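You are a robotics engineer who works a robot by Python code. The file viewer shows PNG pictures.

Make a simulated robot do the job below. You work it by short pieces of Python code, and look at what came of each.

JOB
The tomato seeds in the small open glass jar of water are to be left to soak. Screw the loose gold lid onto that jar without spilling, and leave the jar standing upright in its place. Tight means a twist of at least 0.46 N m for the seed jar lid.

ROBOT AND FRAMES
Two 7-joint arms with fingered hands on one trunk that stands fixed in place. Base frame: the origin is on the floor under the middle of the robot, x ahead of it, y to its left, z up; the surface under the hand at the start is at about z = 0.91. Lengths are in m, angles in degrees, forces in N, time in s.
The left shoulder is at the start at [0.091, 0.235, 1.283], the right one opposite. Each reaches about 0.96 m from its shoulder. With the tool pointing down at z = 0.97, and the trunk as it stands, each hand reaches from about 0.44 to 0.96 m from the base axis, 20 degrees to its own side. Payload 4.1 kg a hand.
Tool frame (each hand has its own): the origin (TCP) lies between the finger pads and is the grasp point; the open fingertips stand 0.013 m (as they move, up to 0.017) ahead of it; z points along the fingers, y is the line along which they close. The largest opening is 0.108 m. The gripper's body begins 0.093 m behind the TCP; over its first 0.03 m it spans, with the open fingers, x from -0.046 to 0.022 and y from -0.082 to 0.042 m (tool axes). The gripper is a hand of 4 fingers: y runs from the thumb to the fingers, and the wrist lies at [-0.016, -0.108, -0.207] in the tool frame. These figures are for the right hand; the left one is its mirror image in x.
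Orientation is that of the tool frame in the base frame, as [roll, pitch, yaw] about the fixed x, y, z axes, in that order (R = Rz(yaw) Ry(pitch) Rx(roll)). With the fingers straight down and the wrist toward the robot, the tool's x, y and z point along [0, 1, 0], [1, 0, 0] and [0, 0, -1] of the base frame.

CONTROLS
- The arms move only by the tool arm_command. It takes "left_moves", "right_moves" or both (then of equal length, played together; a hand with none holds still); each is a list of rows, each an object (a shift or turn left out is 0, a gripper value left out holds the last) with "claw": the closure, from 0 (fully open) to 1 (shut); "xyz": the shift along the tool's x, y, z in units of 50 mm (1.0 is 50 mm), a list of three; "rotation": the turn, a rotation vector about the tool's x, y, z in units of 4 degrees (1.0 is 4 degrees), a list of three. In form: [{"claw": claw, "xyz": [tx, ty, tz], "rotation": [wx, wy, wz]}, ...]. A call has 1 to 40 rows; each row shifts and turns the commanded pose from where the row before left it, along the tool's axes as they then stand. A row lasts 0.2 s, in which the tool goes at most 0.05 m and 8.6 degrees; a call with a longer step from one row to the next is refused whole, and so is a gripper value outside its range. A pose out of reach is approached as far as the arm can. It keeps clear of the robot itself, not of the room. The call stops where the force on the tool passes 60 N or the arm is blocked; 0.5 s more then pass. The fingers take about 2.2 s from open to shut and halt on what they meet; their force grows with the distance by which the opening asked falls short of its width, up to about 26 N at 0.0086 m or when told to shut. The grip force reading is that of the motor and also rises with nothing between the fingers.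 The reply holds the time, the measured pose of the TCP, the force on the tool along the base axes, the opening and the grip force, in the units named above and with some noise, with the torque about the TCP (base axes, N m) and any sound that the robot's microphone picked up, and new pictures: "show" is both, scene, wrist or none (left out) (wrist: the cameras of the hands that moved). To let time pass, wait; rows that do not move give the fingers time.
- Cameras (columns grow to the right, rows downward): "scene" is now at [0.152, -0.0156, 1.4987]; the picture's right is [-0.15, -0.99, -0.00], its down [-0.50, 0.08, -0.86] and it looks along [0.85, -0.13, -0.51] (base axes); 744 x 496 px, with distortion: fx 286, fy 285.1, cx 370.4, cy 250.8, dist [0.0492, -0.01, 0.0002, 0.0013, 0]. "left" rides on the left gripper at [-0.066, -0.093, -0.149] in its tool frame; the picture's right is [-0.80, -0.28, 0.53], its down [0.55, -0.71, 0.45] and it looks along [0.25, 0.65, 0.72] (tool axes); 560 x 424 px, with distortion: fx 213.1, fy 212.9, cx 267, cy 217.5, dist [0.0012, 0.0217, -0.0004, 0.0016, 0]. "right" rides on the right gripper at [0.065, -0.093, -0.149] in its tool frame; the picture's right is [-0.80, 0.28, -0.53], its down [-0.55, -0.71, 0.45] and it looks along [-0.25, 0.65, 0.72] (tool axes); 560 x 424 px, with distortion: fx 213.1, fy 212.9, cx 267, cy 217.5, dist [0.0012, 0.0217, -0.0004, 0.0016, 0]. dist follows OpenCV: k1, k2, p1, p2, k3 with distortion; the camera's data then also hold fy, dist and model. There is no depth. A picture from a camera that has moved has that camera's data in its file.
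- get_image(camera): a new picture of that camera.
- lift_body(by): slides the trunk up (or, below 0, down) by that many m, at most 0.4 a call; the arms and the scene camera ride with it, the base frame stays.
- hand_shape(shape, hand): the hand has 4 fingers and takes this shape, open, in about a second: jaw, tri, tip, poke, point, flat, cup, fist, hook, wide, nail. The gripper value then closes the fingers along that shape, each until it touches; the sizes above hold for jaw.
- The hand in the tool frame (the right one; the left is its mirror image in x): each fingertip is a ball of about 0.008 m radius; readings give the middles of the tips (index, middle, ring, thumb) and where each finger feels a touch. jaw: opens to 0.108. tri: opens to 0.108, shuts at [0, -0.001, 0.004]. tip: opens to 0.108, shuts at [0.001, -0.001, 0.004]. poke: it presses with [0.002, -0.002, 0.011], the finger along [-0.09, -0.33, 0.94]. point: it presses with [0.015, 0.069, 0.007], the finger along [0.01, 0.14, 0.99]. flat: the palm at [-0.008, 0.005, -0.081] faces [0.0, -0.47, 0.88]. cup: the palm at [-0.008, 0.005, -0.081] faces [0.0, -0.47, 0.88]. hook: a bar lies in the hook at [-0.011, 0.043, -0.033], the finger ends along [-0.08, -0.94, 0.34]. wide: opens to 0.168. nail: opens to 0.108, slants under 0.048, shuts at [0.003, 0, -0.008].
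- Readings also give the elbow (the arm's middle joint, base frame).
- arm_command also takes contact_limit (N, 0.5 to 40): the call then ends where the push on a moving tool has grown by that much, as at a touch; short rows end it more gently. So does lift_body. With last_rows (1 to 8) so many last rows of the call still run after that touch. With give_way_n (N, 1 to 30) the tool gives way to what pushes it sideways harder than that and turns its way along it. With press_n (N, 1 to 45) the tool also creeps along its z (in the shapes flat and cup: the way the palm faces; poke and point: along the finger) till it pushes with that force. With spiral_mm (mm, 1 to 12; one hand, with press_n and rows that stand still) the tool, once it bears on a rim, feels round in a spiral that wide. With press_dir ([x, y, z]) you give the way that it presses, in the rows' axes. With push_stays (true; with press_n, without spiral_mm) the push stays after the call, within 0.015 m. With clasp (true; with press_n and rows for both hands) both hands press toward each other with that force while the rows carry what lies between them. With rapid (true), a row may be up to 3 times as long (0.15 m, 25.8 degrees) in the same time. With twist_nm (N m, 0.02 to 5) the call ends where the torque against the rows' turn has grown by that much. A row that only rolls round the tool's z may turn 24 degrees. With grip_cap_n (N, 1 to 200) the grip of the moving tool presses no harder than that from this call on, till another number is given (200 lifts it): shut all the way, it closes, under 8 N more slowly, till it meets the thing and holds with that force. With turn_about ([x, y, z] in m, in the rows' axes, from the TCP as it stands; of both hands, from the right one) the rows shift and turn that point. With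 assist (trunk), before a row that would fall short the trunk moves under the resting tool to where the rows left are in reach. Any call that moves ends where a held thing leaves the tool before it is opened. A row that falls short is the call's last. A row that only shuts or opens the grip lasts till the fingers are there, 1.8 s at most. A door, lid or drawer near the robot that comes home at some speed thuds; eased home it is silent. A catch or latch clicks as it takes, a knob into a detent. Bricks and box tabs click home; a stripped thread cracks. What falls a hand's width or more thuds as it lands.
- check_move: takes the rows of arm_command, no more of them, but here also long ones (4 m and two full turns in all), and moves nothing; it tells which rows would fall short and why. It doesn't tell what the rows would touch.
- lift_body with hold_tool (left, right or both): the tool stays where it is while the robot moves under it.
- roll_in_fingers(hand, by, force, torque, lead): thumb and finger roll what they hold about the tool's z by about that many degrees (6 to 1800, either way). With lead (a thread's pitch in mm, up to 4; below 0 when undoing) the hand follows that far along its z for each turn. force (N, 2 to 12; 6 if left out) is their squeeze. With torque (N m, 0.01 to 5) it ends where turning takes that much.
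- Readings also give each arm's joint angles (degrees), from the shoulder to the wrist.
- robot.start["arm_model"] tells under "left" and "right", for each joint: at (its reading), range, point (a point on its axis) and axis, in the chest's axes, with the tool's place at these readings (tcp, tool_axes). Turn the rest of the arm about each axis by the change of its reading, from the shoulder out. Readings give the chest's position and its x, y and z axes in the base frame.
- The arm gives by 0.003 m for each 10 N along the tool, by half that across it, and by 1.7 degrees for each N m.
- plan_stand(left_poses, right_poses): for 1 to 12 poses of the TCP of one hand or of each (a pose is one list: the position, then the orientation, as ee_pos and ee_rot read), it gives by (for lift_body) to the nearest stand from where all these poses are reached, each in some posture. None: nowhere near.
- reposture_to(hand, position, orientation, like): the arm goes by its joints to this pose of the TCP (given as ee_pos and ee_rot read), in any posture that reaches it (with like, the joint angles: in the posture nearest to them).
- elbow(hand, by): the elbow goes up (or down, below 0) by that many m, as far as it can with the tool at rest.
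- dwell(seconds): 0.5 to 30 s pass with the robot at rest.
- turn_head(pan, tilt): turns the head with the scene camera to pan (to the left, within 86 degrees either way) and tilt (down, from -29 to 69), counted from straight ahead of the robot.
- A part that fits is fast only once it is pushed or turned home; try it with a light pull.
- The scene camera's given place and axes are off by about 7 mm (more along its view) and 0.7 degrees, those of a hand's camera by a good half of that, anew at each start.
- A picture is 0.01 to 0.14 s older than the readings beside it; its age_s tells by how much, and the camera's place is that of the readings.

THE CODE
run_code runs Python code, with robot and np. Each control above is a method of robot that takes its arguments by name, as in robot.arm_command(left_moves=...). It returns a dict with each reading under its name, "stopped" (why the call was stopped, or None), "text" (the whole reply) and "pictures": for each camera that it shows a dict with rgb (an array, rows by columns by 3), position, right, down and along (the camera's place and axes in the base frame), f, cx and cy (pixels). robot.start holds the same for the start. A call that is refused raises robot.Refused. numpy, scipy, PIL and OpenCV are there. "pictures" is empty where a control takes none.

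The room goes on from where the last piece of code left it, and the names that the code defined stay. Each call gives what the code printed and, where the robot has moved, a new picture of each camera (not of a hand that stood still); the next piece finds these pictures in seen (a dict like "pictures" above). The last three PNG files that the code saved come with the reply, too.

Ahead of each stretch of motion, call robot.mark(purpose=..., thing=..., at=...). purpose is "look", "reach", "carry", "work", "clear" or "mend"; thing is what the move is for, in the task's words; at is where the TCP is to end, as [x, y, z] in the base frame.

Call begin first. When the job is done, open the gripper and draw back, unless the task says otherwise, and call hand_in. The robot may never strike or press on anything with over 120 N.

Request:
begin()

```text
The code runs in /workdir/runs/start0.
t: 0.0
left_ee_pos: [0.6723, 0.1891, 1.2241]
left_ee_rot: [-179.8, 0.0, 90.1]
left_contact_force: [0.2, -0.8, 0.2]
left_moment: [-0.02, -0.01, 0.0]
left_opening: 0.1078
left_finger_force: 0.1
left_shape: jaw
left_fingertips: [[-0.0092, 0.0611, 0.0037], [0.0099, 0.0608, 0.0043], [0.028, 0.0618, 0.0], [0.0075, -0.0605, 0.0019]]
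left_joint angles: [72.3, 55.3, -43.8, 114.8, 61.1, -97.5, 65.0]
left_elbow: [0.399, 0.465, 1.2788]
right_ee_pos: [0.5119, -0.3165, 1.1819]
right_ee_rot: [-179.9, 0.0, 90.0]
right_contact_force: [-0.7, -0.2, 0.6]
right_moment: [0.01, -0.01, -0.01]
right_opening: 0.1078
right_finger_force: 0.1
right_shape: jaw
right_fingertips: [[0.0086, 0.0612, 0.0043], [-0.0104, 0.0623, 0.0046], [-0.0279, 0.0617, 0.0001], [-0.0071, -0.061, 0.0023]]
right_joint angles: [47.8, 85.5, -20.6, 122.0, -102.7, 84.7, -132.5]
right_elbow: [0.2201, -0.599, 1.3016]
trunk travel left (down, up): [-0.775, 0.165]
chest position: [0.0058, -0.001, 1.2684]
chest axes: [[1.0, -0.0002, -0.0039], [0.0002, 1.0, 0.0007], [0.0039, -0.0007, 1.0]]
head pan, tilt: [-8.6, 30.4]
at 0 s; pictures: scene, right, left
```

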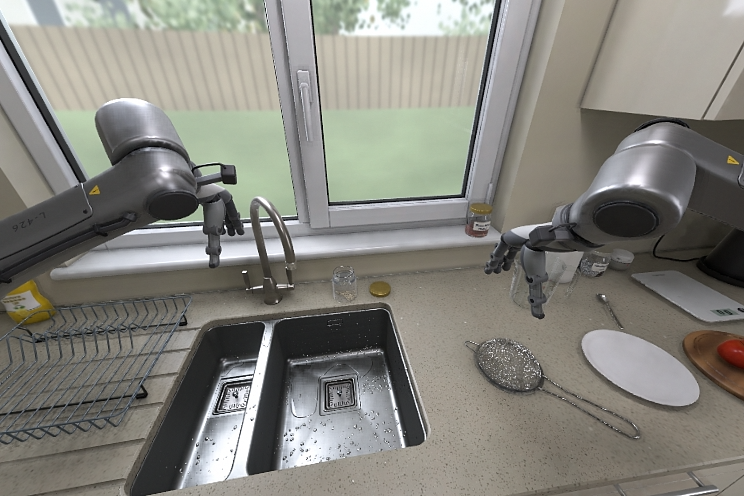

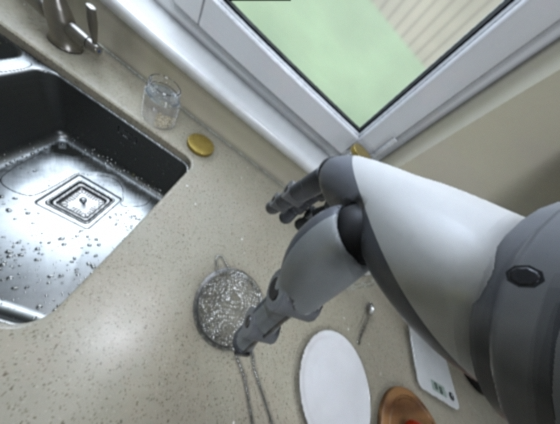

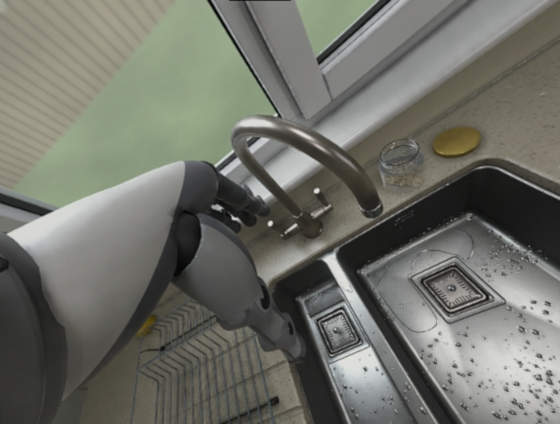

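```python
import cv2, json
from PIL import Image
S=robot.start
print(S.keys())
for k,p in S['pictures'].items():
    print(k,{a:(b if a!='rgb' else b.shape) for a,b in p.items()})
print(S['arm_model'])
def crop(p,box,s,name):
    im=Image.fromarray(p['rgb']).crop(box)
    im=im.resize((im.width*s,im.height*s),Image.BICUBIC); im.save(name)
crop(S['pictures']['scene'],(230,190,430,340),6,'a.png')
crop(S['pictures']['left'],(360,100,500,210),8,'b.png')
crop(S['pictures']['right'],(110,55,240,175),8,'c.png')
```

```text
dict_keys(['stopped', 'text', 't', 'left_ee_pos', 'left_ee_rot', 'left_contact_force', 'left_moment', 'left_opening', 'left_finger_force', 'left_shape', 'left_fingertips', 'left_joint angles', 'left_elbow', 'right_ee_pos', 'right_ee_rot', 'right_contact_force', 'right_moment', 'right_opening', 'right_finger_force', 'right_shape', 'right_fingertips', 'right_joint angles', 'right_elbow', 'trunk travel left (down, up)', 'chest position', 'chest axes', 'head pan, tilt', 'pictures', 'arm_model'])
scene {'position': array([ 0.152 , -0.0156,  1.4987]), 'right': array([-1.494e-01, -9.888e-01, -1.000e-04]), 'down': array([-0.5039,  0.0762, -0.8604]), 'along': array([ 0.8507, -0.1285, -0.5097]), 'f': 286.0, 'cx': 370.4, 'cy': 250.8, 'fy': 285.1, 'dist': array([ 0.0492, -0.01  ,  0.0002,  0.0013,  0.    ]), 'model': 'radial', 'age_s': 0.019, 'rgb': (496, 744, 3)}
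right {'position': array([ 0.4179, -0.2514,  1.3307]), 'right': array([ 0.283 , -0.7988,  0.5309]), 'down': array([-0.7064, -0.548 , -0.4481]), 'along': array([ 0.6489, -0.2482, -0.7193]), 'f': 213.1, 'cx': 267.0, 'cy': 217.5, 'fy': 212.9, 'dist': array([ 0.0012,  0.0217, -0.0004,  0.0016,  0.    ]), 'model': 'radial', 'age_s': 0.02, 'rgb': (424, 560, 3)}
left {'position': array([0.5791, 0.1236, 1.3735]), 'right': array([-0.2838, -0.7984, -0.5309]), 'down': array([-0.7067,  0.5485, -0.4468]), 'along': array([ 0.648 ,  0.2484, -0.72  ]), 'f': 213.1, 'cx': 267.0, 'cy': 217.5, 'fy': 212.9, 'dist': array([ 0.0012,  0.0217, -0.0004,  0.0016,  0.    ]), 'model': 'radial', 'age_s': 0.024, 'rgb': (424, 560, 3)}
{'left': {'at': [72.25, 55.26, -43.75, 114.78, 61.08, -97.55, 65.01], 'range': [[-66.0, 170.0], [-23.0, 147.0], [-147.0, 147.0], [2.0, 144.0], [-164.0, 164.0], [-115.0, 115.0], [-172.0, 172.0]], 'point': [[0.0651, 0.1666, 0.0004], [0.0857, 0.2357, 0.0149], [0.1719, 0.3115, 0.0098], [0.3926, 0.4668, 0.0097], [0.449, 0.3818, 0.0513], [0.5528, 0.2077, 0.1678], [0.5862, 0.2076, 0.1241]], 'axis': [[0.0011, -0.9555, -0.2948], [0.3013, -0.2808, 0.9113], [-0.7499, -0.66, 0.0445], [0.2171, -0.3091, -0.9259], [-0.253, 0.8983, -0.3592], [-0.7202, -0.4228, -0.55], [-0.6071, 0.0006, 0.7946]], 'slides': [False, False, False, False, False, False, False], 'tcp': [0.6624, 0.1913, -0.0384], 'tool_axes': [[0.0001, 1.0, -0.0007], [1.0, -0.0001, 0.0067], [0.0067, -0.0007, -1.0]]}, 'right': {'at': [47.82, 85.46, -20.56, 122.02, -102.7, 84.67, -132.52], 'range': [[-66.0, 170.0], [-23.0, 147.0], [-147.0, 147.0], [2.0, 144.0], [-164.0, 164.0], [-115.0, 115.0], [-172.0, 172.0]], 'point': [[0.0651, -0.1648, 0.0007], [0.0812, -0.2362, 0.0076], [0.1127, -0.3466, 0.0121], [0.2136, -0.5958, 0.0357], [0.2979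, -0.5395, 0.079], [0.3924, -0.3307, 0.1248], [0.4258, -0.3307, 0.0811]], 'axis': [[-0.0011, -0.9551, 0.2962], [-0.6687, -0.2195, -0.7104], [0.2742, -0.9609, 0.0388], [-0.4122, -0.081, 0.9075], [0.5912, 0.7341, 0.3341], [-0.5856, 0.6756, -0.4479], [0.607, -0.0007, -0.7947]], 'slides': [False, False, False, False, False, False, False], 'tcp': [0.502, -0.3147, -0.0815], 'tool_axes': [[0.0001, 1.0, -0.0008], [1.0, -0.0001, 0.0066], [0.0066, -0.0008, -1.0]]}}
at 0 s; pictures: a.png, b.png, c.png
```

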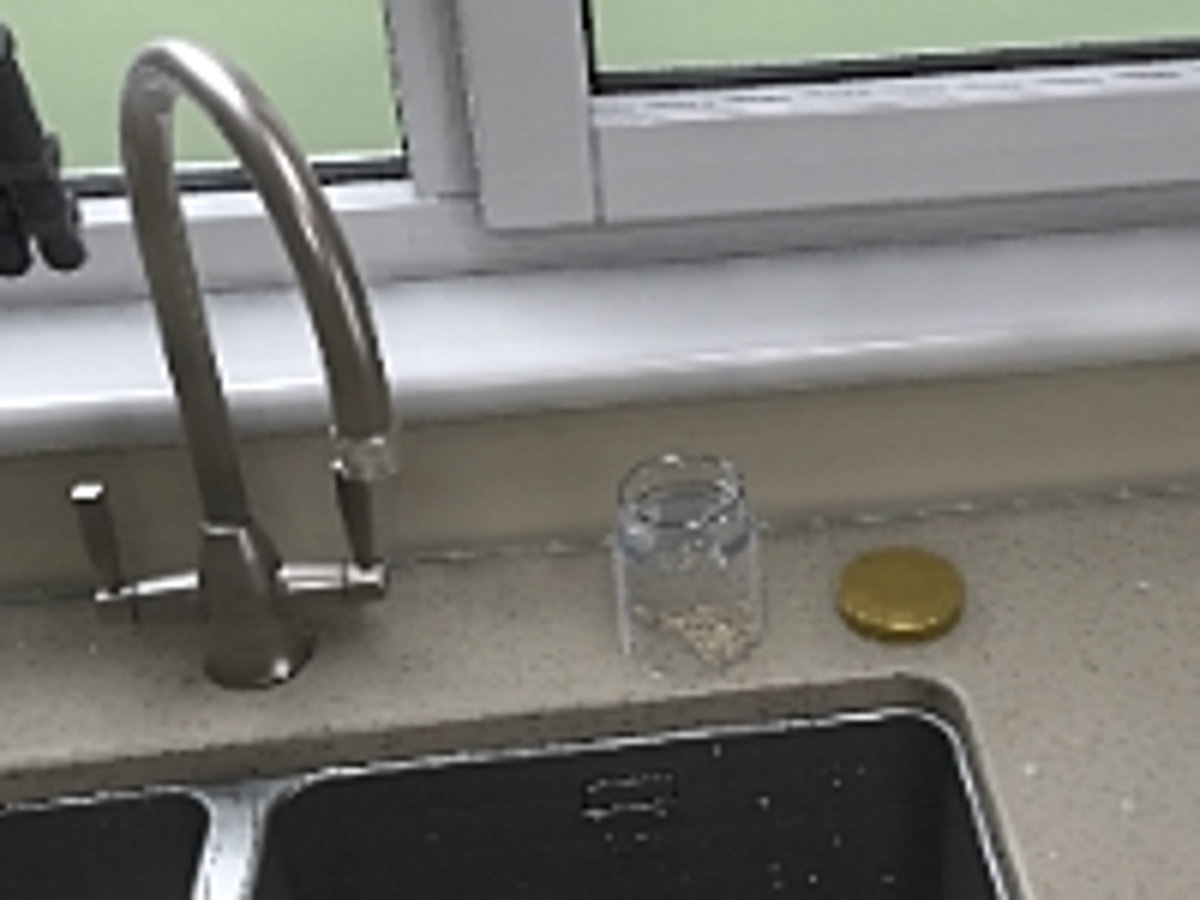

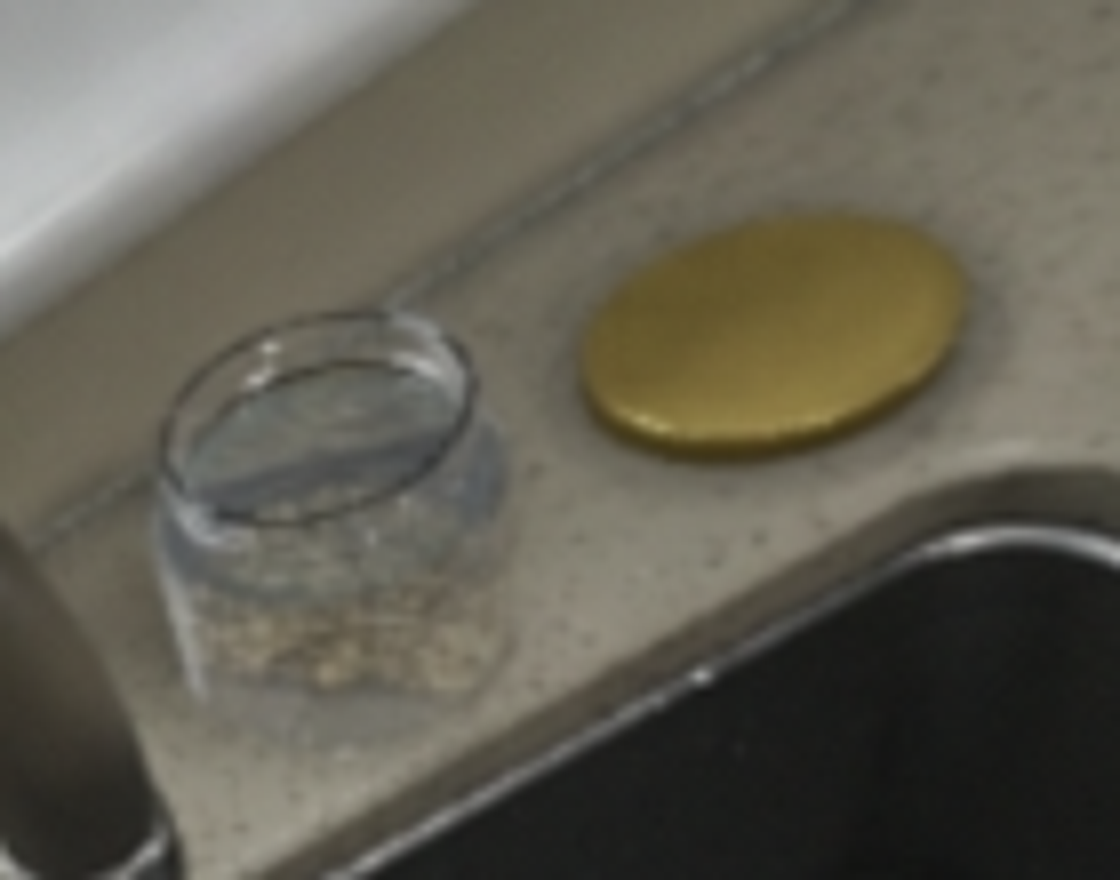

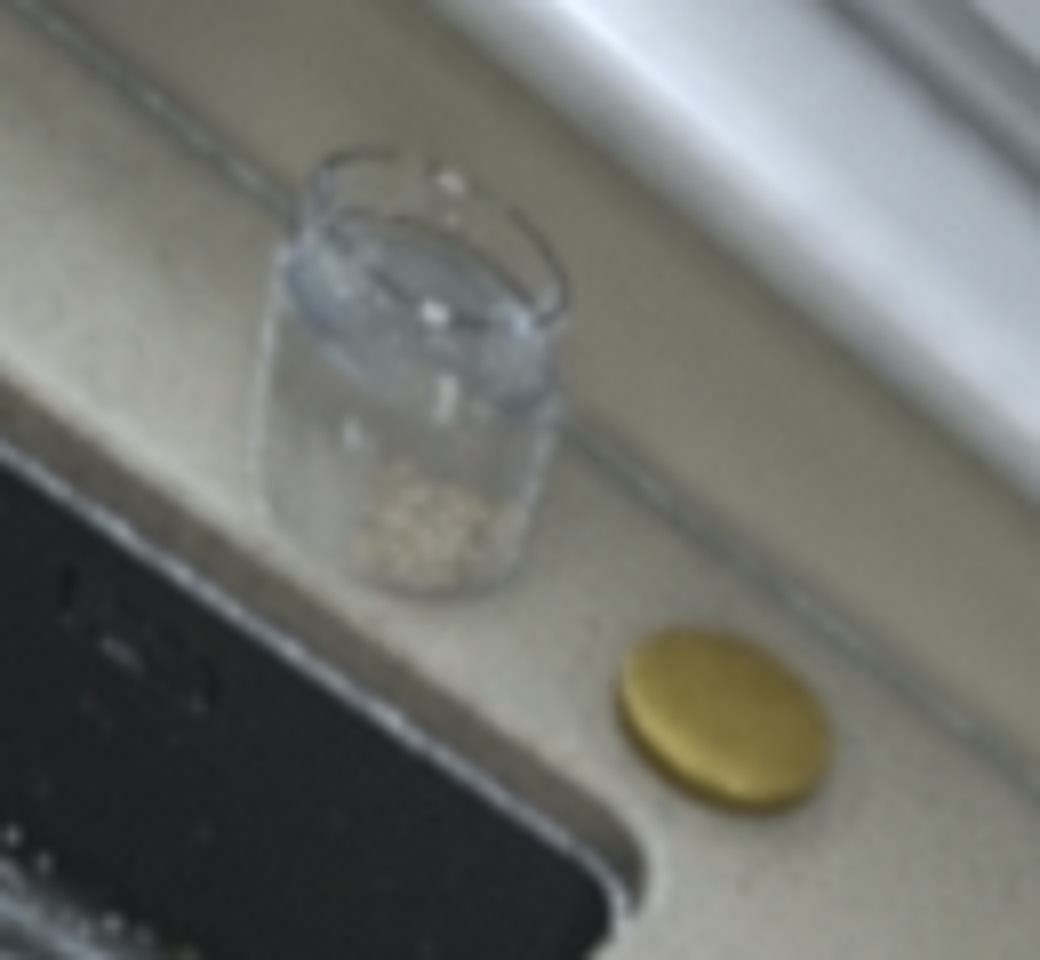

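```python
from scipy.spatial.transform import Rotation as Rot
from scipy.optimize import least_squares
def Kd(p): return np.array([[p['f'],0,p['cx']],[0,p['fy'],p['cy']],[0,0,1.]]),np.array(p['dist'],float)
def Rc(p):
    M=np.array([p['right'],p['down'],p['along']],float)
    u,s,vt=np.linalg.svd(M); return u@vt
def ray(p,uv):
    K,d=Kd(p)
    n=cv2.undistortPoints(np.array(uv,float).reshape(-1,1,2),K,d).reshape(-1,2)
    r=np.c_[n,np.ones(len(n))]@Rc(p)
    r/=np.linalg.norm(r,axis=1)[:,None]
    return r if len(r)>1 else r[0]
def proj(p,X):
    K,d=Kd(p)
    X=np.atleast_2d(np.array(X,float))
    Y=(X-p['position'])@Rc(p).T
    uv,_=cv2.projectPoints(Y,np.zeros(3),np.zeros(3),K,d)
    uv=uv.reshape(-1,2)
    return uv if len(uv)>1 else uv[0]
def onz(p,uv,z):
    r=ray(p,uv); o=np.array(p['position'])
    if r.ndim==1: return o+r*(z-o[2])/r[2]
    return o+r*((z-o[2])/r[:,2])[:,None]
def tri(obs):
    A=np.zeros((3,3));b=np.zeros(3)
    for p,uv in obs:
        r=ray(p,uv);M=np.eye(3)-np.outer(r,r);A+=M;b+=M@p['position']
    X=np.linalg.solve(A,b)
    return X,[np.round(proj(p,X)-uv,1) for p,uv in obs]
P0=S['pictures'];sc,le,ri=P0['scene'],P0['left'],P0['right']
def A(x,y): return np.array([230+x/6-.5,190+y/6-.5])
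def B(x,y): return np.array([360+x/8-.5,100+y/8-.5])
def C(x,y): return np.array([110+x/8-.5,55+y/8-.5])
np.set_printoptions(precision=4,suppress=True)
print('lid top',tri([(sc,A(900,588)),(le,B(775,327)),(ri,C(728,711))]))
print('jar rim',tri([(sc,A(681,491)),(le,B(318,418)),(ri,C(437,238))]))
print('jar rim LR',tri([(le,B(318,418)),(ri,C(437,238))]))
print('lid LR',tri([(le,B(775,327)),(ri,C(728,711))]))
print('rim pts',onz(le,[B(163,450),B(473,385),B(340,313),B(280,522)],0.99))
print('lid pts',onz(le,[B(585,365),B(968,290),B(830,212),B(720,445)],0.92))
print('spout tip',tri([(sc,A(365,470)),(le,np.array([372,211.]))]))
print('tap lever R top',tri([(le,np.array([317,190.])),(ri,np.array([91,6.]))]))
print('tap lever R bottom',tri([(sc,A(380,577)),(le,np.array([329,207.])),(ri,np.array([99,49.]))]))
print('tap base',onz(sc,A(258,655),0.91),onz(le,[311,229],0.91))
print('wall line',onz(sc,[A(420,555),A(800,522),A(1190,487)],0.91),onz(le,[B(40,545),B(400,295),B(860,5)],0.91),onz(ri,[C(20,10),C(280,205),C(600,450),C(1030,780)],0.91))
print('sink edge',onz(sc,[A(400,738),A(700,695),A(900,672),A(1030,890)],0.91),onz(le,[B(260,870),B(600,660),B(1000,460)],0.91),onz(ri,[C(10,365),C(300,560),C(620,810)],0.91))
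```

```text
lid top (array([ 0.8551, -0.149 ,  0.9385]), [array([-0.5,  0.5]), array([0.8, 0.1]), array([ 0.9, -0.5])])
jar rim (array([ 0.8483, -0.0378,  1.0175]), [array([-0.5,  0.3]), array([ 0.6, -0. ]), array([ 0.8, -0.2])])
jar rim LR (array([ 0.8486, -0.0369,  1.0167]), [array([0.1, 0.5]), array([ 0.4, -0.2])])
lid LR (array([ 0.8554, -0.1481,  0.9371]), [array([0.1, 0.8]), array([ 0.5, -0.4])])
rim pts [[ 0.8885 -0.0218  0.99  ]
 [ 0.8532 -0.0748  0.99  ]
 [ 0.8938 -0.072   0.99  ]
 [ 0.8498 -0.0259  0.99  ]]
lid pts [[ 0.889  -0.1301  0.92  ]
 [ 0.8487 -0.1865  0.92  ]
 [ 0.889  -0.1898  0.92  ]
 [ 0.8469 -0.1301  0.92  ]]
spout tip (array([0.7101, 0.0835, 1.1353]), [array([-0.3,  0.2]), array([ 0.3, -0.6])])
tap lever R top (array([0.8679, 0.1194, 1.0363]), [array([-0. , -0.2]), array([-0.2,  0.1])])
tap lever R bottom (array([0.8703, 0.1153, 0.9653]), [array([-0.8,  0.5]), array([ 0.5, -1.9]), array([-0.9,  0.3])])
tap base [0.8888 0.1834 0.91  ] [0.8784 0.1851 0.91  ]
wall line [[ 0.9643  0.1057  0.91  ]
 [ 0.9634 -0.1113  0.91  ]
 [ 0.9643 -0.3476  0.91  ]] [[ 0.9486 -0.0079  0.91  ]
 [ 0.9523 -0.126   0.91  ]
 [ 0.9484 -0.2466  0.91  ]] [[ 0.952   0.1484  0.91  ]
 [ 0.9542  0.0667  0.91  ]
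 [ 0.9538 -0.0506  0.91  ]
 [ 0.9511 -0.2332  0.91  ]]
sink edge [[ 0.8135  0.1059  0.91  ]
 [ 0.8222 -0.042   0.91  ]
 [ 0.8244 -0.1456  0.91  ]
 [ 0.6726 -0.1767  0.91  ]] [[ 0.8144  0.0131  0.91  ]
 [ 0.8174 -0.0784  0.91  ]
 [ 0.811  -0.1628  0.91  ]] [[ 0.8226  0.0559  0.91  ]
 [ 0.8255 -0.0272  0.91  ]
 [ 0.8164 -0.139   0.91  ]]
at 0 s; pictures: none, as the robot has not moved
```

```python
def avg(cam,n=8):
    ps=[robot.get_image(camera=cam) for _ in range(n)]
    ps=[(q['pictures'][cam] if 'pictures' in q else q) for q in ps]
    p=dict(ps[-1]); p['rgb']=np.mean([q['rgb'].astype(float) for q in ps],0).round().astype(np.uint8)
    for k in ('position','right','down','along'): p[k]=np.mean([q[k] for q in ps],0)
    return p
sc,le,ri=avg('scene'),avg('left'),avg('right')
def view(p,box,s,name,curves=(),gain=1.0,pts=()):
    x0,y0,x1,y1=box
    im=p['rgb'][y0:y1,x0:x1].astype(float)
    if gain!=1:
        m=im.mean(); im=np.clip((im-m)*gain+128,0,255)
    im=cv2.resize(im.astype(np.uint8),None,fx=s,fy=s,interpolation=cv2.INTER_CUBIC)
    cols=[(255,0,0),(0,255,0),(0,120,255),(255,255,0),(255,0,255),(0,255,255)]
    for i,c in enumerate(curves):
        uv=(np.atleast_2d(proj(p,c))-[x0,y0]+.5)*s
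        for q in uv:
            if np.all(np.abs(q)<1e4): cv2.circle(im,(int(q[0]),int(q[1])),1,cols[i%6],-1)
    if name: Image.fromarray(im).save(name)
    return im
def circ(c,r,n=72,ax=None):
    t=np.linspace(0,2*np.pi,n,endpoint=False)
    P=np.c_[r*np.cos(t),r*np.sin(t),0*t]
    if ax is not None:
        ax=np.array(ax)/np.linalg.norm(ax); v=np.cross([0,0,1],ax); 
        if np.linalg.norm(v)>1e-9: P=Rot.from_rotvec(v/np.linalg.norm(v)*np.arccos(ax[2])).apply(P)
    return P+c
view(sc,(320,255,400,315),14,'a.png',gain=1.6)
view(le,(370,115,490,200),10,'b.png',gain=1.6)
view(ri,(130,65,225,165),10,'c.png',gain=1.6)
print(sc['position'],le['position'],ri['position'])
```

```text
[ 0.152  -0.0156  1.4987] [0.5791 0.1236 1.3735] [ 0.4179 -0.2514  1.3307]
at 0 s; pictures: a.png, b.png, c.png
```

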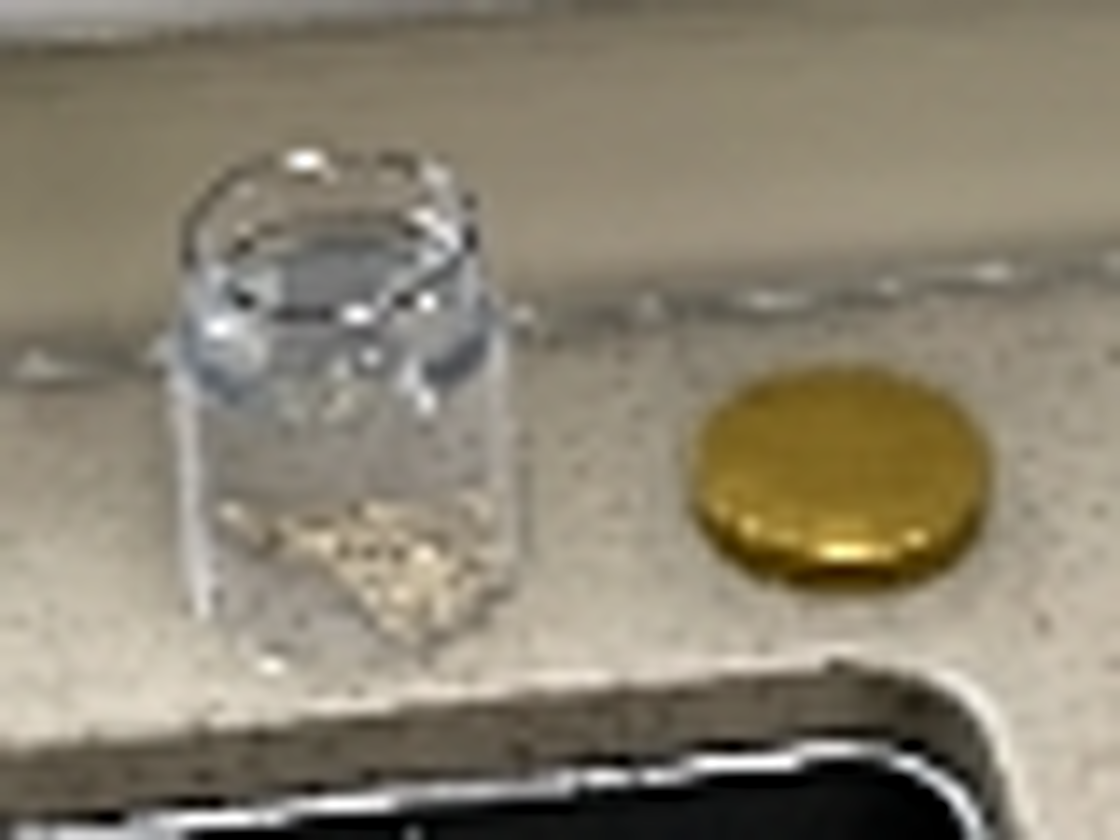

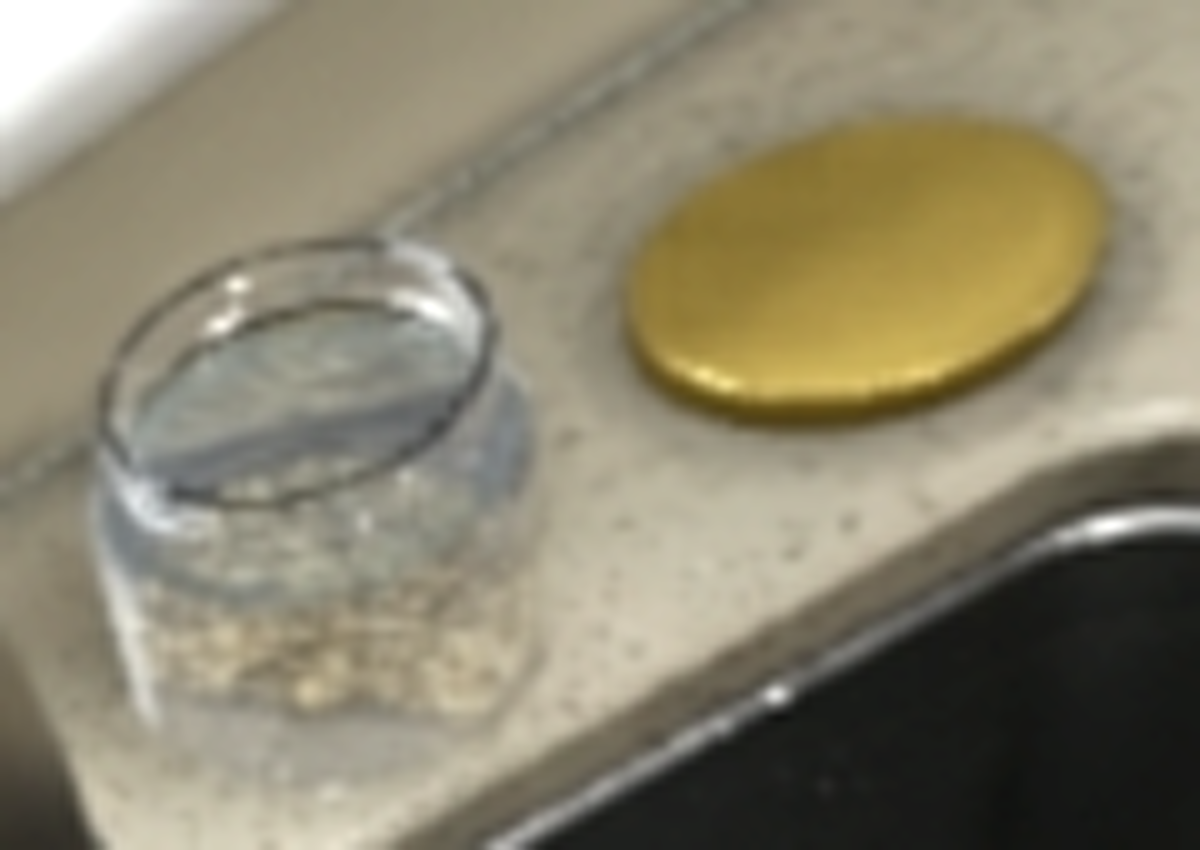

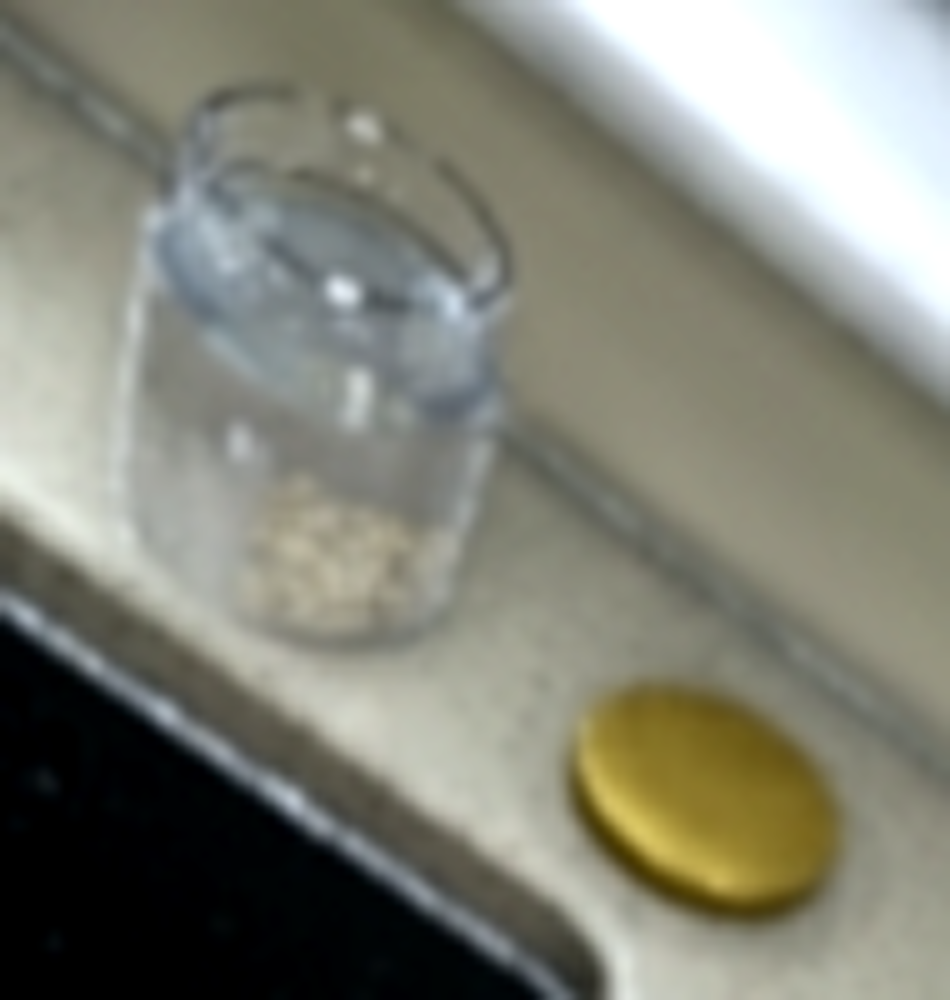

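```python
def px(box,s,pts): return np.array(pts,float)/s+[box[0]-.5,box[1]-.5]
bs,bl,br=(320,255,400,315),(370,115,490,200),(130,65,225,165)
rim={'s':(sc,px(bs,14,[(188,250),(205,200),(245,168),(300,157),(390,160),(445,185),(470,230),(445,272),(400,303),(300,317),(245,305)])),
 'l':(le,px(bl,10,[(104,420),(125,355),(200,280),(290,243),(370,243),(470,285),(492,335),(470,395),(420,450),(330,492),(250,504),(170,494),(120,462)])),
 'r':(ri,px(br,10,[(196,135),(220,100),(280,93),(365,122),(450,170),(495,230),(503,275),(480,302),(400,305),(340,290),(270,248),(215,195)]))}
def fitcirc(obs,x0):
    def f(x):
        out=[]
        for p,uv in obs:
            Q=onz(p,uv,x[2]); d=np.linalg.norm(Q[:,:2]-x[:2],axis=1)-x[3]
            out+=list(d/np.linalg.norm(Q-p['position'],axis=1)*p['f'])
        return np.array(out)
    r=least_squares(f,x0); return r.x,np.std(r.fun)
print(fitcirc(list(rim.values()),[.848,-.037,1.017,.03]))
print(fitcirc([rim['l'],rim['r']],[.848,-.037,1.017,.03]))
for k in rim:
    p,uv=rim[k]; Q=onz(p,uv,1.017); r=least_squares(lambda x:np.linalg.norm(Q[:,:2]-x[:2],axis=1)-x[2],[.85,-.04,.03]); print(k,r.x)
# lid silhouettes
def goldmask(p,box,s=8,th=None):
    im=view(p,box,s,None).astype(float)
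    g=(im[...,0]+im[...,1])/2-im[...,2]
    g=g/(im.sum(2)/3+10)
    hi=np.percentile(g,99); lo=np.median(g)
    return g,lo,hi
def goldcontour(p,box,s=8,fr=.42):
    im=view(p,box,s,None).astype(float)
    g=(im[...,0]+im[...,1])/2-im[...,2]
    lo=np.median(np.r_[g[0],g[-1],g[:,0],g[:,-1]]); hi=np.percentile(g[g>lo+15],50)
    m=(g>lo+(hi-lo)*fr).astype(np.uint8)
    cs,_=cv2.findContours(m,cv2.RETR_EXTERNAL,cv2.CHAIN_APPROX_NONE)
    c=max(cs,key=cv2.contourArea)[:,0,:]
    return px(box,s,c+.5)
lc=[(sc,goldcontour(sc,(364,276,396,302))),(le,goldcontour(le,(425,120,488,163))),(ri,goldcontour(ri,(181,127,220,162)))]
def silres(p,uv,P3):
    h=cv2.convexHull(proj(p,P3).astype(np.float32))
    return np.array([cv2.pointPolygonTest(h,(float(a),float(b)),True) for a,b in uv])
def lidpts(x): return np.r_[circ([x[0],x[1],x[2]],x[3]-.0015),circ([x[0],x[1],x[2]-.002],x[3]),circ([x[0],x[1],x[2]-x[4]],x[3])]
for sel in ([0,1,2],[1,2]):
    r=least_squares(lambda x:np.concatenate([silres(lc[i][0],lc[i][1][::8],lidpts(x)) for i in sel]),[.855,-.149,.938,.032,.012],diff_step=None,x_scale=.001,jac=lambda x:np.array([ (np.concatenate([silres(lc[i][0],lc[i][1][::8],lidpts(x+e*2e-4)) for i in sel])-np.concatenate([silres(lc[i][0],lc[i][1][::8],lidpts(x-e*2e-4)) for i in sel]))/4e-4 for e in np.eye(5)]).T)
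    print(sel,r.x,np.std(r.fun))
# ortho views
def ortho(p,z,x0,x1,y0,y1,res=.0005):
    xs=np.arange(x1,x0,-res);ys=np.arange(y1,y0,-res)
    X,Y=np.meshgrid(xs,ys,indexing='ij')
    uv=proj(p,np.c_[X.ravel(),Y.ravel(),np.full(X.size,z)]).reshape(X.shape+(2,)).astype(np.float32)
    return cv2.remap(p['rgb'],uv[...,0],uv[...,1],cv2.INTER_CUBIC)
Image.fromarray(np.vstack([ortho(p,.923,.74,1.0,-.3,.25,.0006) for p in (sc,le,ri)])).save('a.png')
```

```text
(array([ 0.8523, -0.0378,  1.015 ,  0.0299]), np.float64(0.531301238678998))
(array([ 0.8524, -0.0375,  1.0141,  0.0298]), np.float64(0.364447371401031))
s [ 0.8517 -0.0391  0.03  ]
l [ 0.851  -0.0366  0.0298]
r [ 0.8474 -0.0389  0.0293]
[0, 1, 2] [ 0.8599 -0.1495  0.9373  0.0333  0.0106] 0.6614833225443324
[1, 2] [ 0.8598 -0.1492  0.9373  0.0333  0.0104] 0.6838444025015479
at 0 s; pictures: a.png
```

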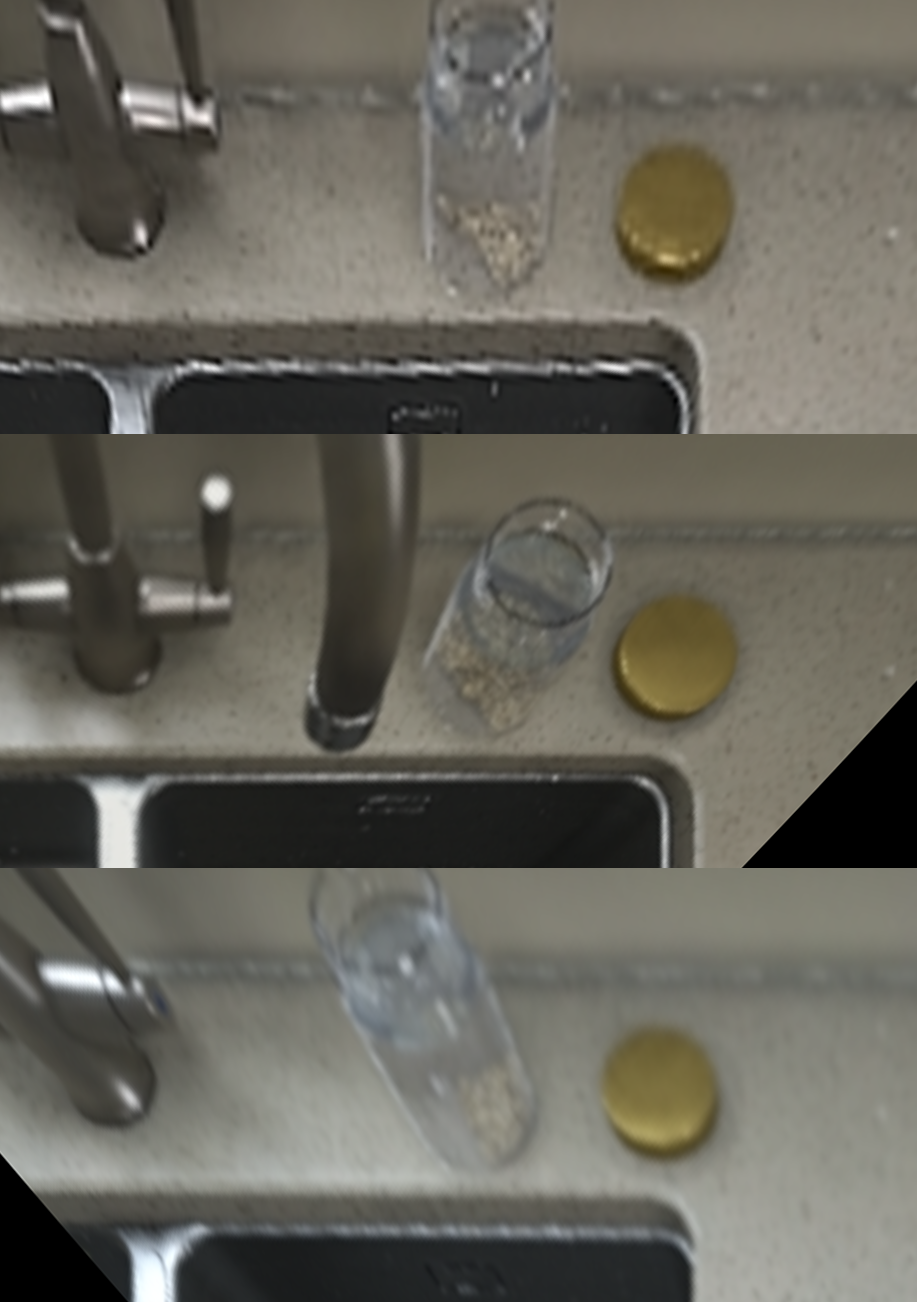

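```python
view(sc,(200,40,520,330),4,'a.png')
view(le,(200,0,560,280),3,'b.png')
view(ri,(0,0,400,200),3,'c.png')
AM=S['arm_model']
def chestT(r):
    T=np.eye(4);T[:3,:3]=np.array(r['chest axes']).T;T[:3,3]=r['chest position'];return T
def fk(h,q,Tc):
    m=AM[h];T=Tc.copy();pts=[];axs=[]
    for i in range(7):
        a=np.array(m['axis'][i]);a=a/np.linalg.norm(a);p=np.array(m['point'][i])
        pts.append(T[:3,:3]@p+T[:3,3]);axs.append(T[:3,:3]@a)
        R=Rot.from_rotvec(a*np.radians(q[i]-m['at'][i])).as_matrix()
        M=np.eye(4);M[:3,:3]=R;M[:3,3]=p-R@p;T=T@M
    return T[:3,:3]@m['tcp']+T[:3,3],T[:3,:3]@np.array(m['tool_axes']).T,np.array(pts),np.array(axs)
Tc=chestT(S)
for h in('left','right'):
    p,R,pts,axs=fk(h,S[h+'_joint angles'],Tc);print(p,S[h+'_ee_pos']);print(pts)
    best=0
    for e in range(2,40,2):
        q=list(S[h+'_joint angles']);q[3]=e;_,_,pts,_=fk(h,q,Tc);print(e,round(np.linalg.norm(pts[5]-pts[1]),3),end='; ')
    print()
```

```text
[0.6681 0.1901 1.2278] [0.6723, 0.1891, 1.2241]
[[0.0709 0.1656 1.2687]
 [0.0916 0.2347 1.2831]
 [0.1778 0.3105 1.2779]
 [0.3985 0.4658 1.2773]
 [0.455  0.3807 1.3185]
 [0.5592 0.2064 1.4344]
 [0.5924 0.2063 1.3906]]
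2 0.718; 4 0.72; 6 0.721; 8 0.723; 10 0.724; 12 0.725; 14 0.726; 16 0.726; 18 0.727; 20 0.727; 22 0.727; 24 0.726; 26 0.726; 28 0.725; 30 0.724; 32 0.723; 34 0.721; 36 0.719; 38 0.718; 
[ 0.5073 -0.3162  1.1844] [0.5119, -0.3165, 1.1819]
[[ 0.0709 -0.1658  1.2687]
 [ 0.087  -0.2372  1.2755]
 [ 0.1184 -0.3476  1.2799]
 [ 0.2192 -0.5969  1.303 ]
 [ 0.3038 -0.5407  1.3459]
 [ 0.3987 -0.3321  1.3913]
 [ 0.4319 -0.3321  1.3474]]
2 0.716; 4 0.715; 6 0.715; 8 0.714; 10 0.713; 12 0.712; 14 0.71; 16 0.708; 18 0.706; 20 0.704; 22 0.702; 24 0.699; 26 0.697; 28 0.694; 30 0.69; 32 0.687; 34 0.683; 36 0.68; 38 0.675;
at 0 s; pictures: a.png, b.png, c.png
```

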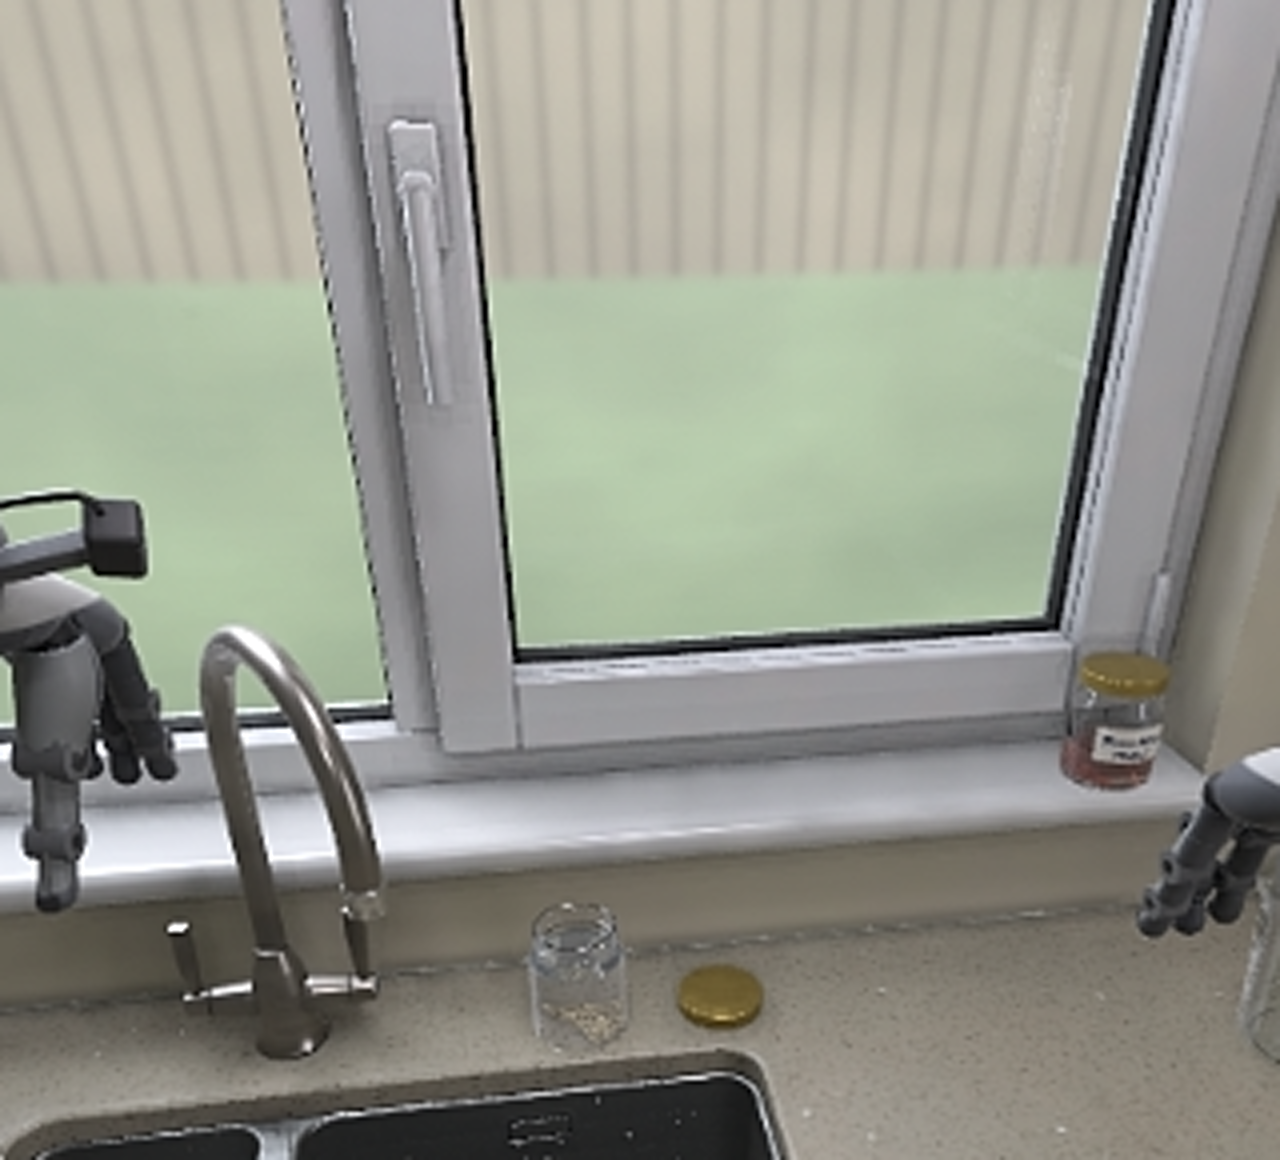

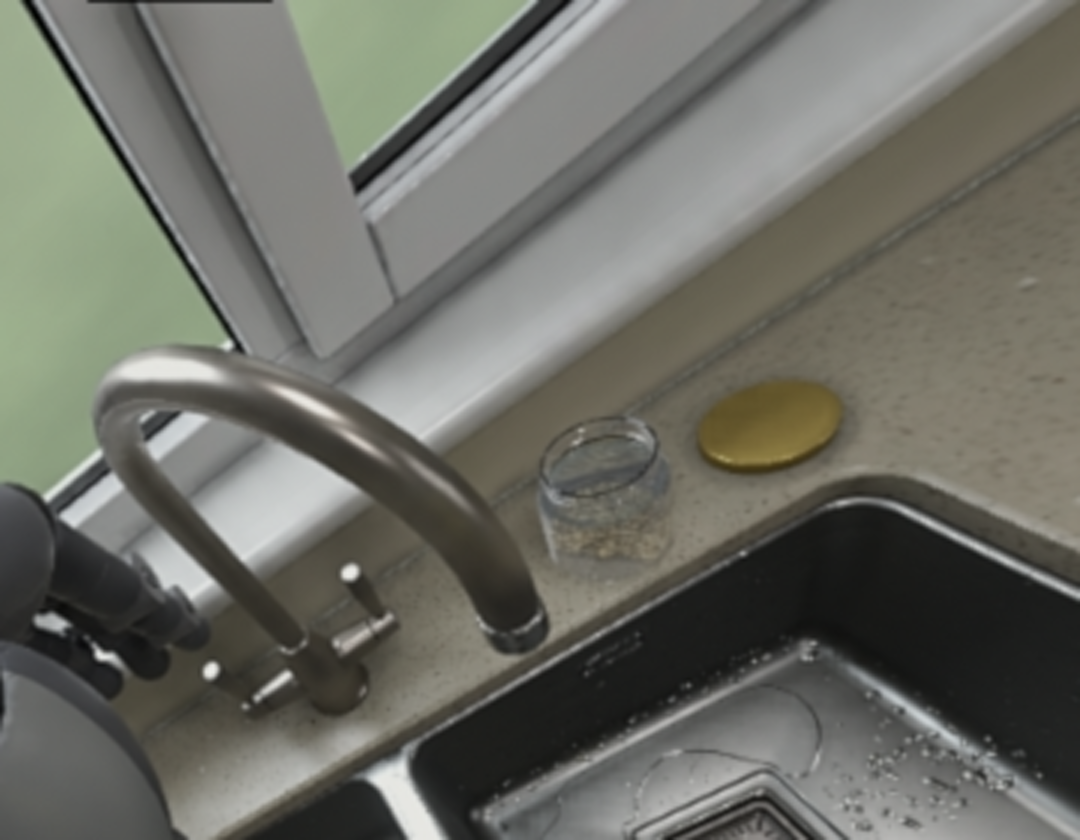

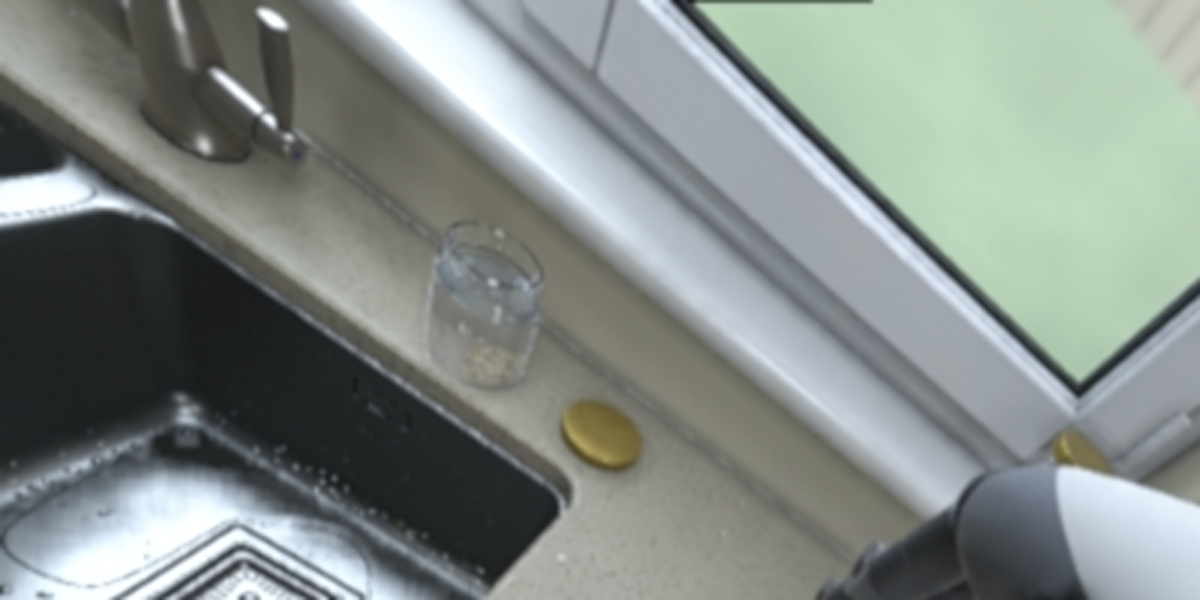

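```python
ba,bb,bc=(200,40,520,330),(200,0,560,280),(0,0,400,200)
def xz(p,uv):
    r=ray(p,uv);o=p['position'];return [(np.round(o[2]+ri_[2]/ri_[0]*(np.array([.88,.90,.92,.94])-o[0]),4)) for ri_ in r]
print('lower edge of sill nose: z at x=.88,.90,.92,.94')
print(xz(sc,px(ba,4,[(450,877),(700,857),(1000,833)])))
print(xz(le,px(bb,3,[(450,440),(700,278),(1000,68)])))
print(xz(ri,px(bc,3,[(400,82),(600,252),(850,470)])))
print('sash corner',tri([(sc,px(ba,4,[(522,748)])[0]),(le,px(bb,3,[(397,300)])[0]),(ri,px(bc,3,[(596,72)])[0])]))
print('sill back (scene)',xz(sc,px(ba,4,[(450,787),(900,755)])))
# tap plane
t0=np.array([.868,.181]);t1=np.array([.710,.0835]);n=np.array([t1[1]-t0[1],t0[0]-t1[0],0]);n/=np.linalg.norm(n)
def onplane(p,uv,P,n):
    r=ray(p,uv);o=p['position'];return o+r*(((P-o)@n)/(r@n))[:,None]
tapS=onplane(sc,px(ba,4,[(275,950),(240,820),(218,700),(235,645),(280,680),(330,760),(360,850),(363,915)]),np.r_[t0,1],n);print(tapS)
tapL=onplane(le,px(bb,3,[(295,640),(200,550),(120,440),(130,385),(230,378),(350,435),(460,525),(515,630)]),np.r_[t0,1],n);print(tapL)
print('lever tops',tri([(sc,px(ba,4,[(178,929)])[0]),(le,px(bb,3,[(211,671)])[0])]))
print('white speck',tri([(sc,px(ba,4,[(1100,996)])[0]),(le,px(bb,3,[(1027,283)])[0])]))
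print(ri['position'])
Image.fromarray(np.hstack([view(sc,(60,80,280,290),4,None),view(sc,(480,110,700,320),4,None)])).save('a.png')
```

```text
lower edge of sill nose: z at x=.88,.90,.92,.94
[array([1.0507, 1.0384, 1.0261, 1.0138]), array([1.0511, 1.0388, 1.0265, 1.0142]), array([1.0516, 1.0393, 1.027 , 1.0148])]
[array([1.0722, 1.0522, 1.0322, 1.0122]), array([1.0628, 1.0422, 1.0216, 1.0009]), array([1.0621, 1.0414, 1.0207, 1.    ])]
[array([1.0529, 1.0409, 1.0289, 1.0169]), array([1.0509, 1.0387, 1.0266, 1.0145]), array([1.0391, 1.0265, 1.0139, 1.0012])]
sash corner (array([ 1.0021, -0.009 ,  1.0921]), [array([-0.7,  0.3]), array([ 0.6, -0.6]), array([0.6, 0.1])])
sill back (scene) [array([1.1248, 1.1145, 1.1042, 1.094 ]), array([1.1257, 1.1155, 1.1052, 1.095 ])]
[[0.8544 0.1726 1.017 ]
 [0.8649 0.1791 1.1182]
 [0.8551 0.1731 1.2096]
 [0.8095 0.1449 1.2614]
 [0.7584 0.1134 1.259 ]
 [0.7161 0.0873 1.2296]
 [0.6996 0.0771 1.1832]
 [0.7091 0.083  1.1353]]
[[0.865  0.1792 1.012 ]
 [0.8778 0.187  1.1214]
 [0.8571 0.1743 1.2221]
 [0.8179 0.1501 1.2583]
 [0.7677 0.1191 1.2632]
 [0.7369 0.1001 1.2416]
 [0.7154 0.0868 1.2036]
 [0.7109 0.0841 1.1371]]
lever tops (array([0.8676, 0.2386, 1.033 ]), [array([-0.5,  0.1]), array([ 0.4, -0.4])])
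white speck (array([ 1.0256, -0.5523,  0.7065]), [array([-9.2,  9.7]), array([ 24. , -27.3])])
[ 0.4179 -0.2514  1.3307]
at 0 s; pictures: a.png
```

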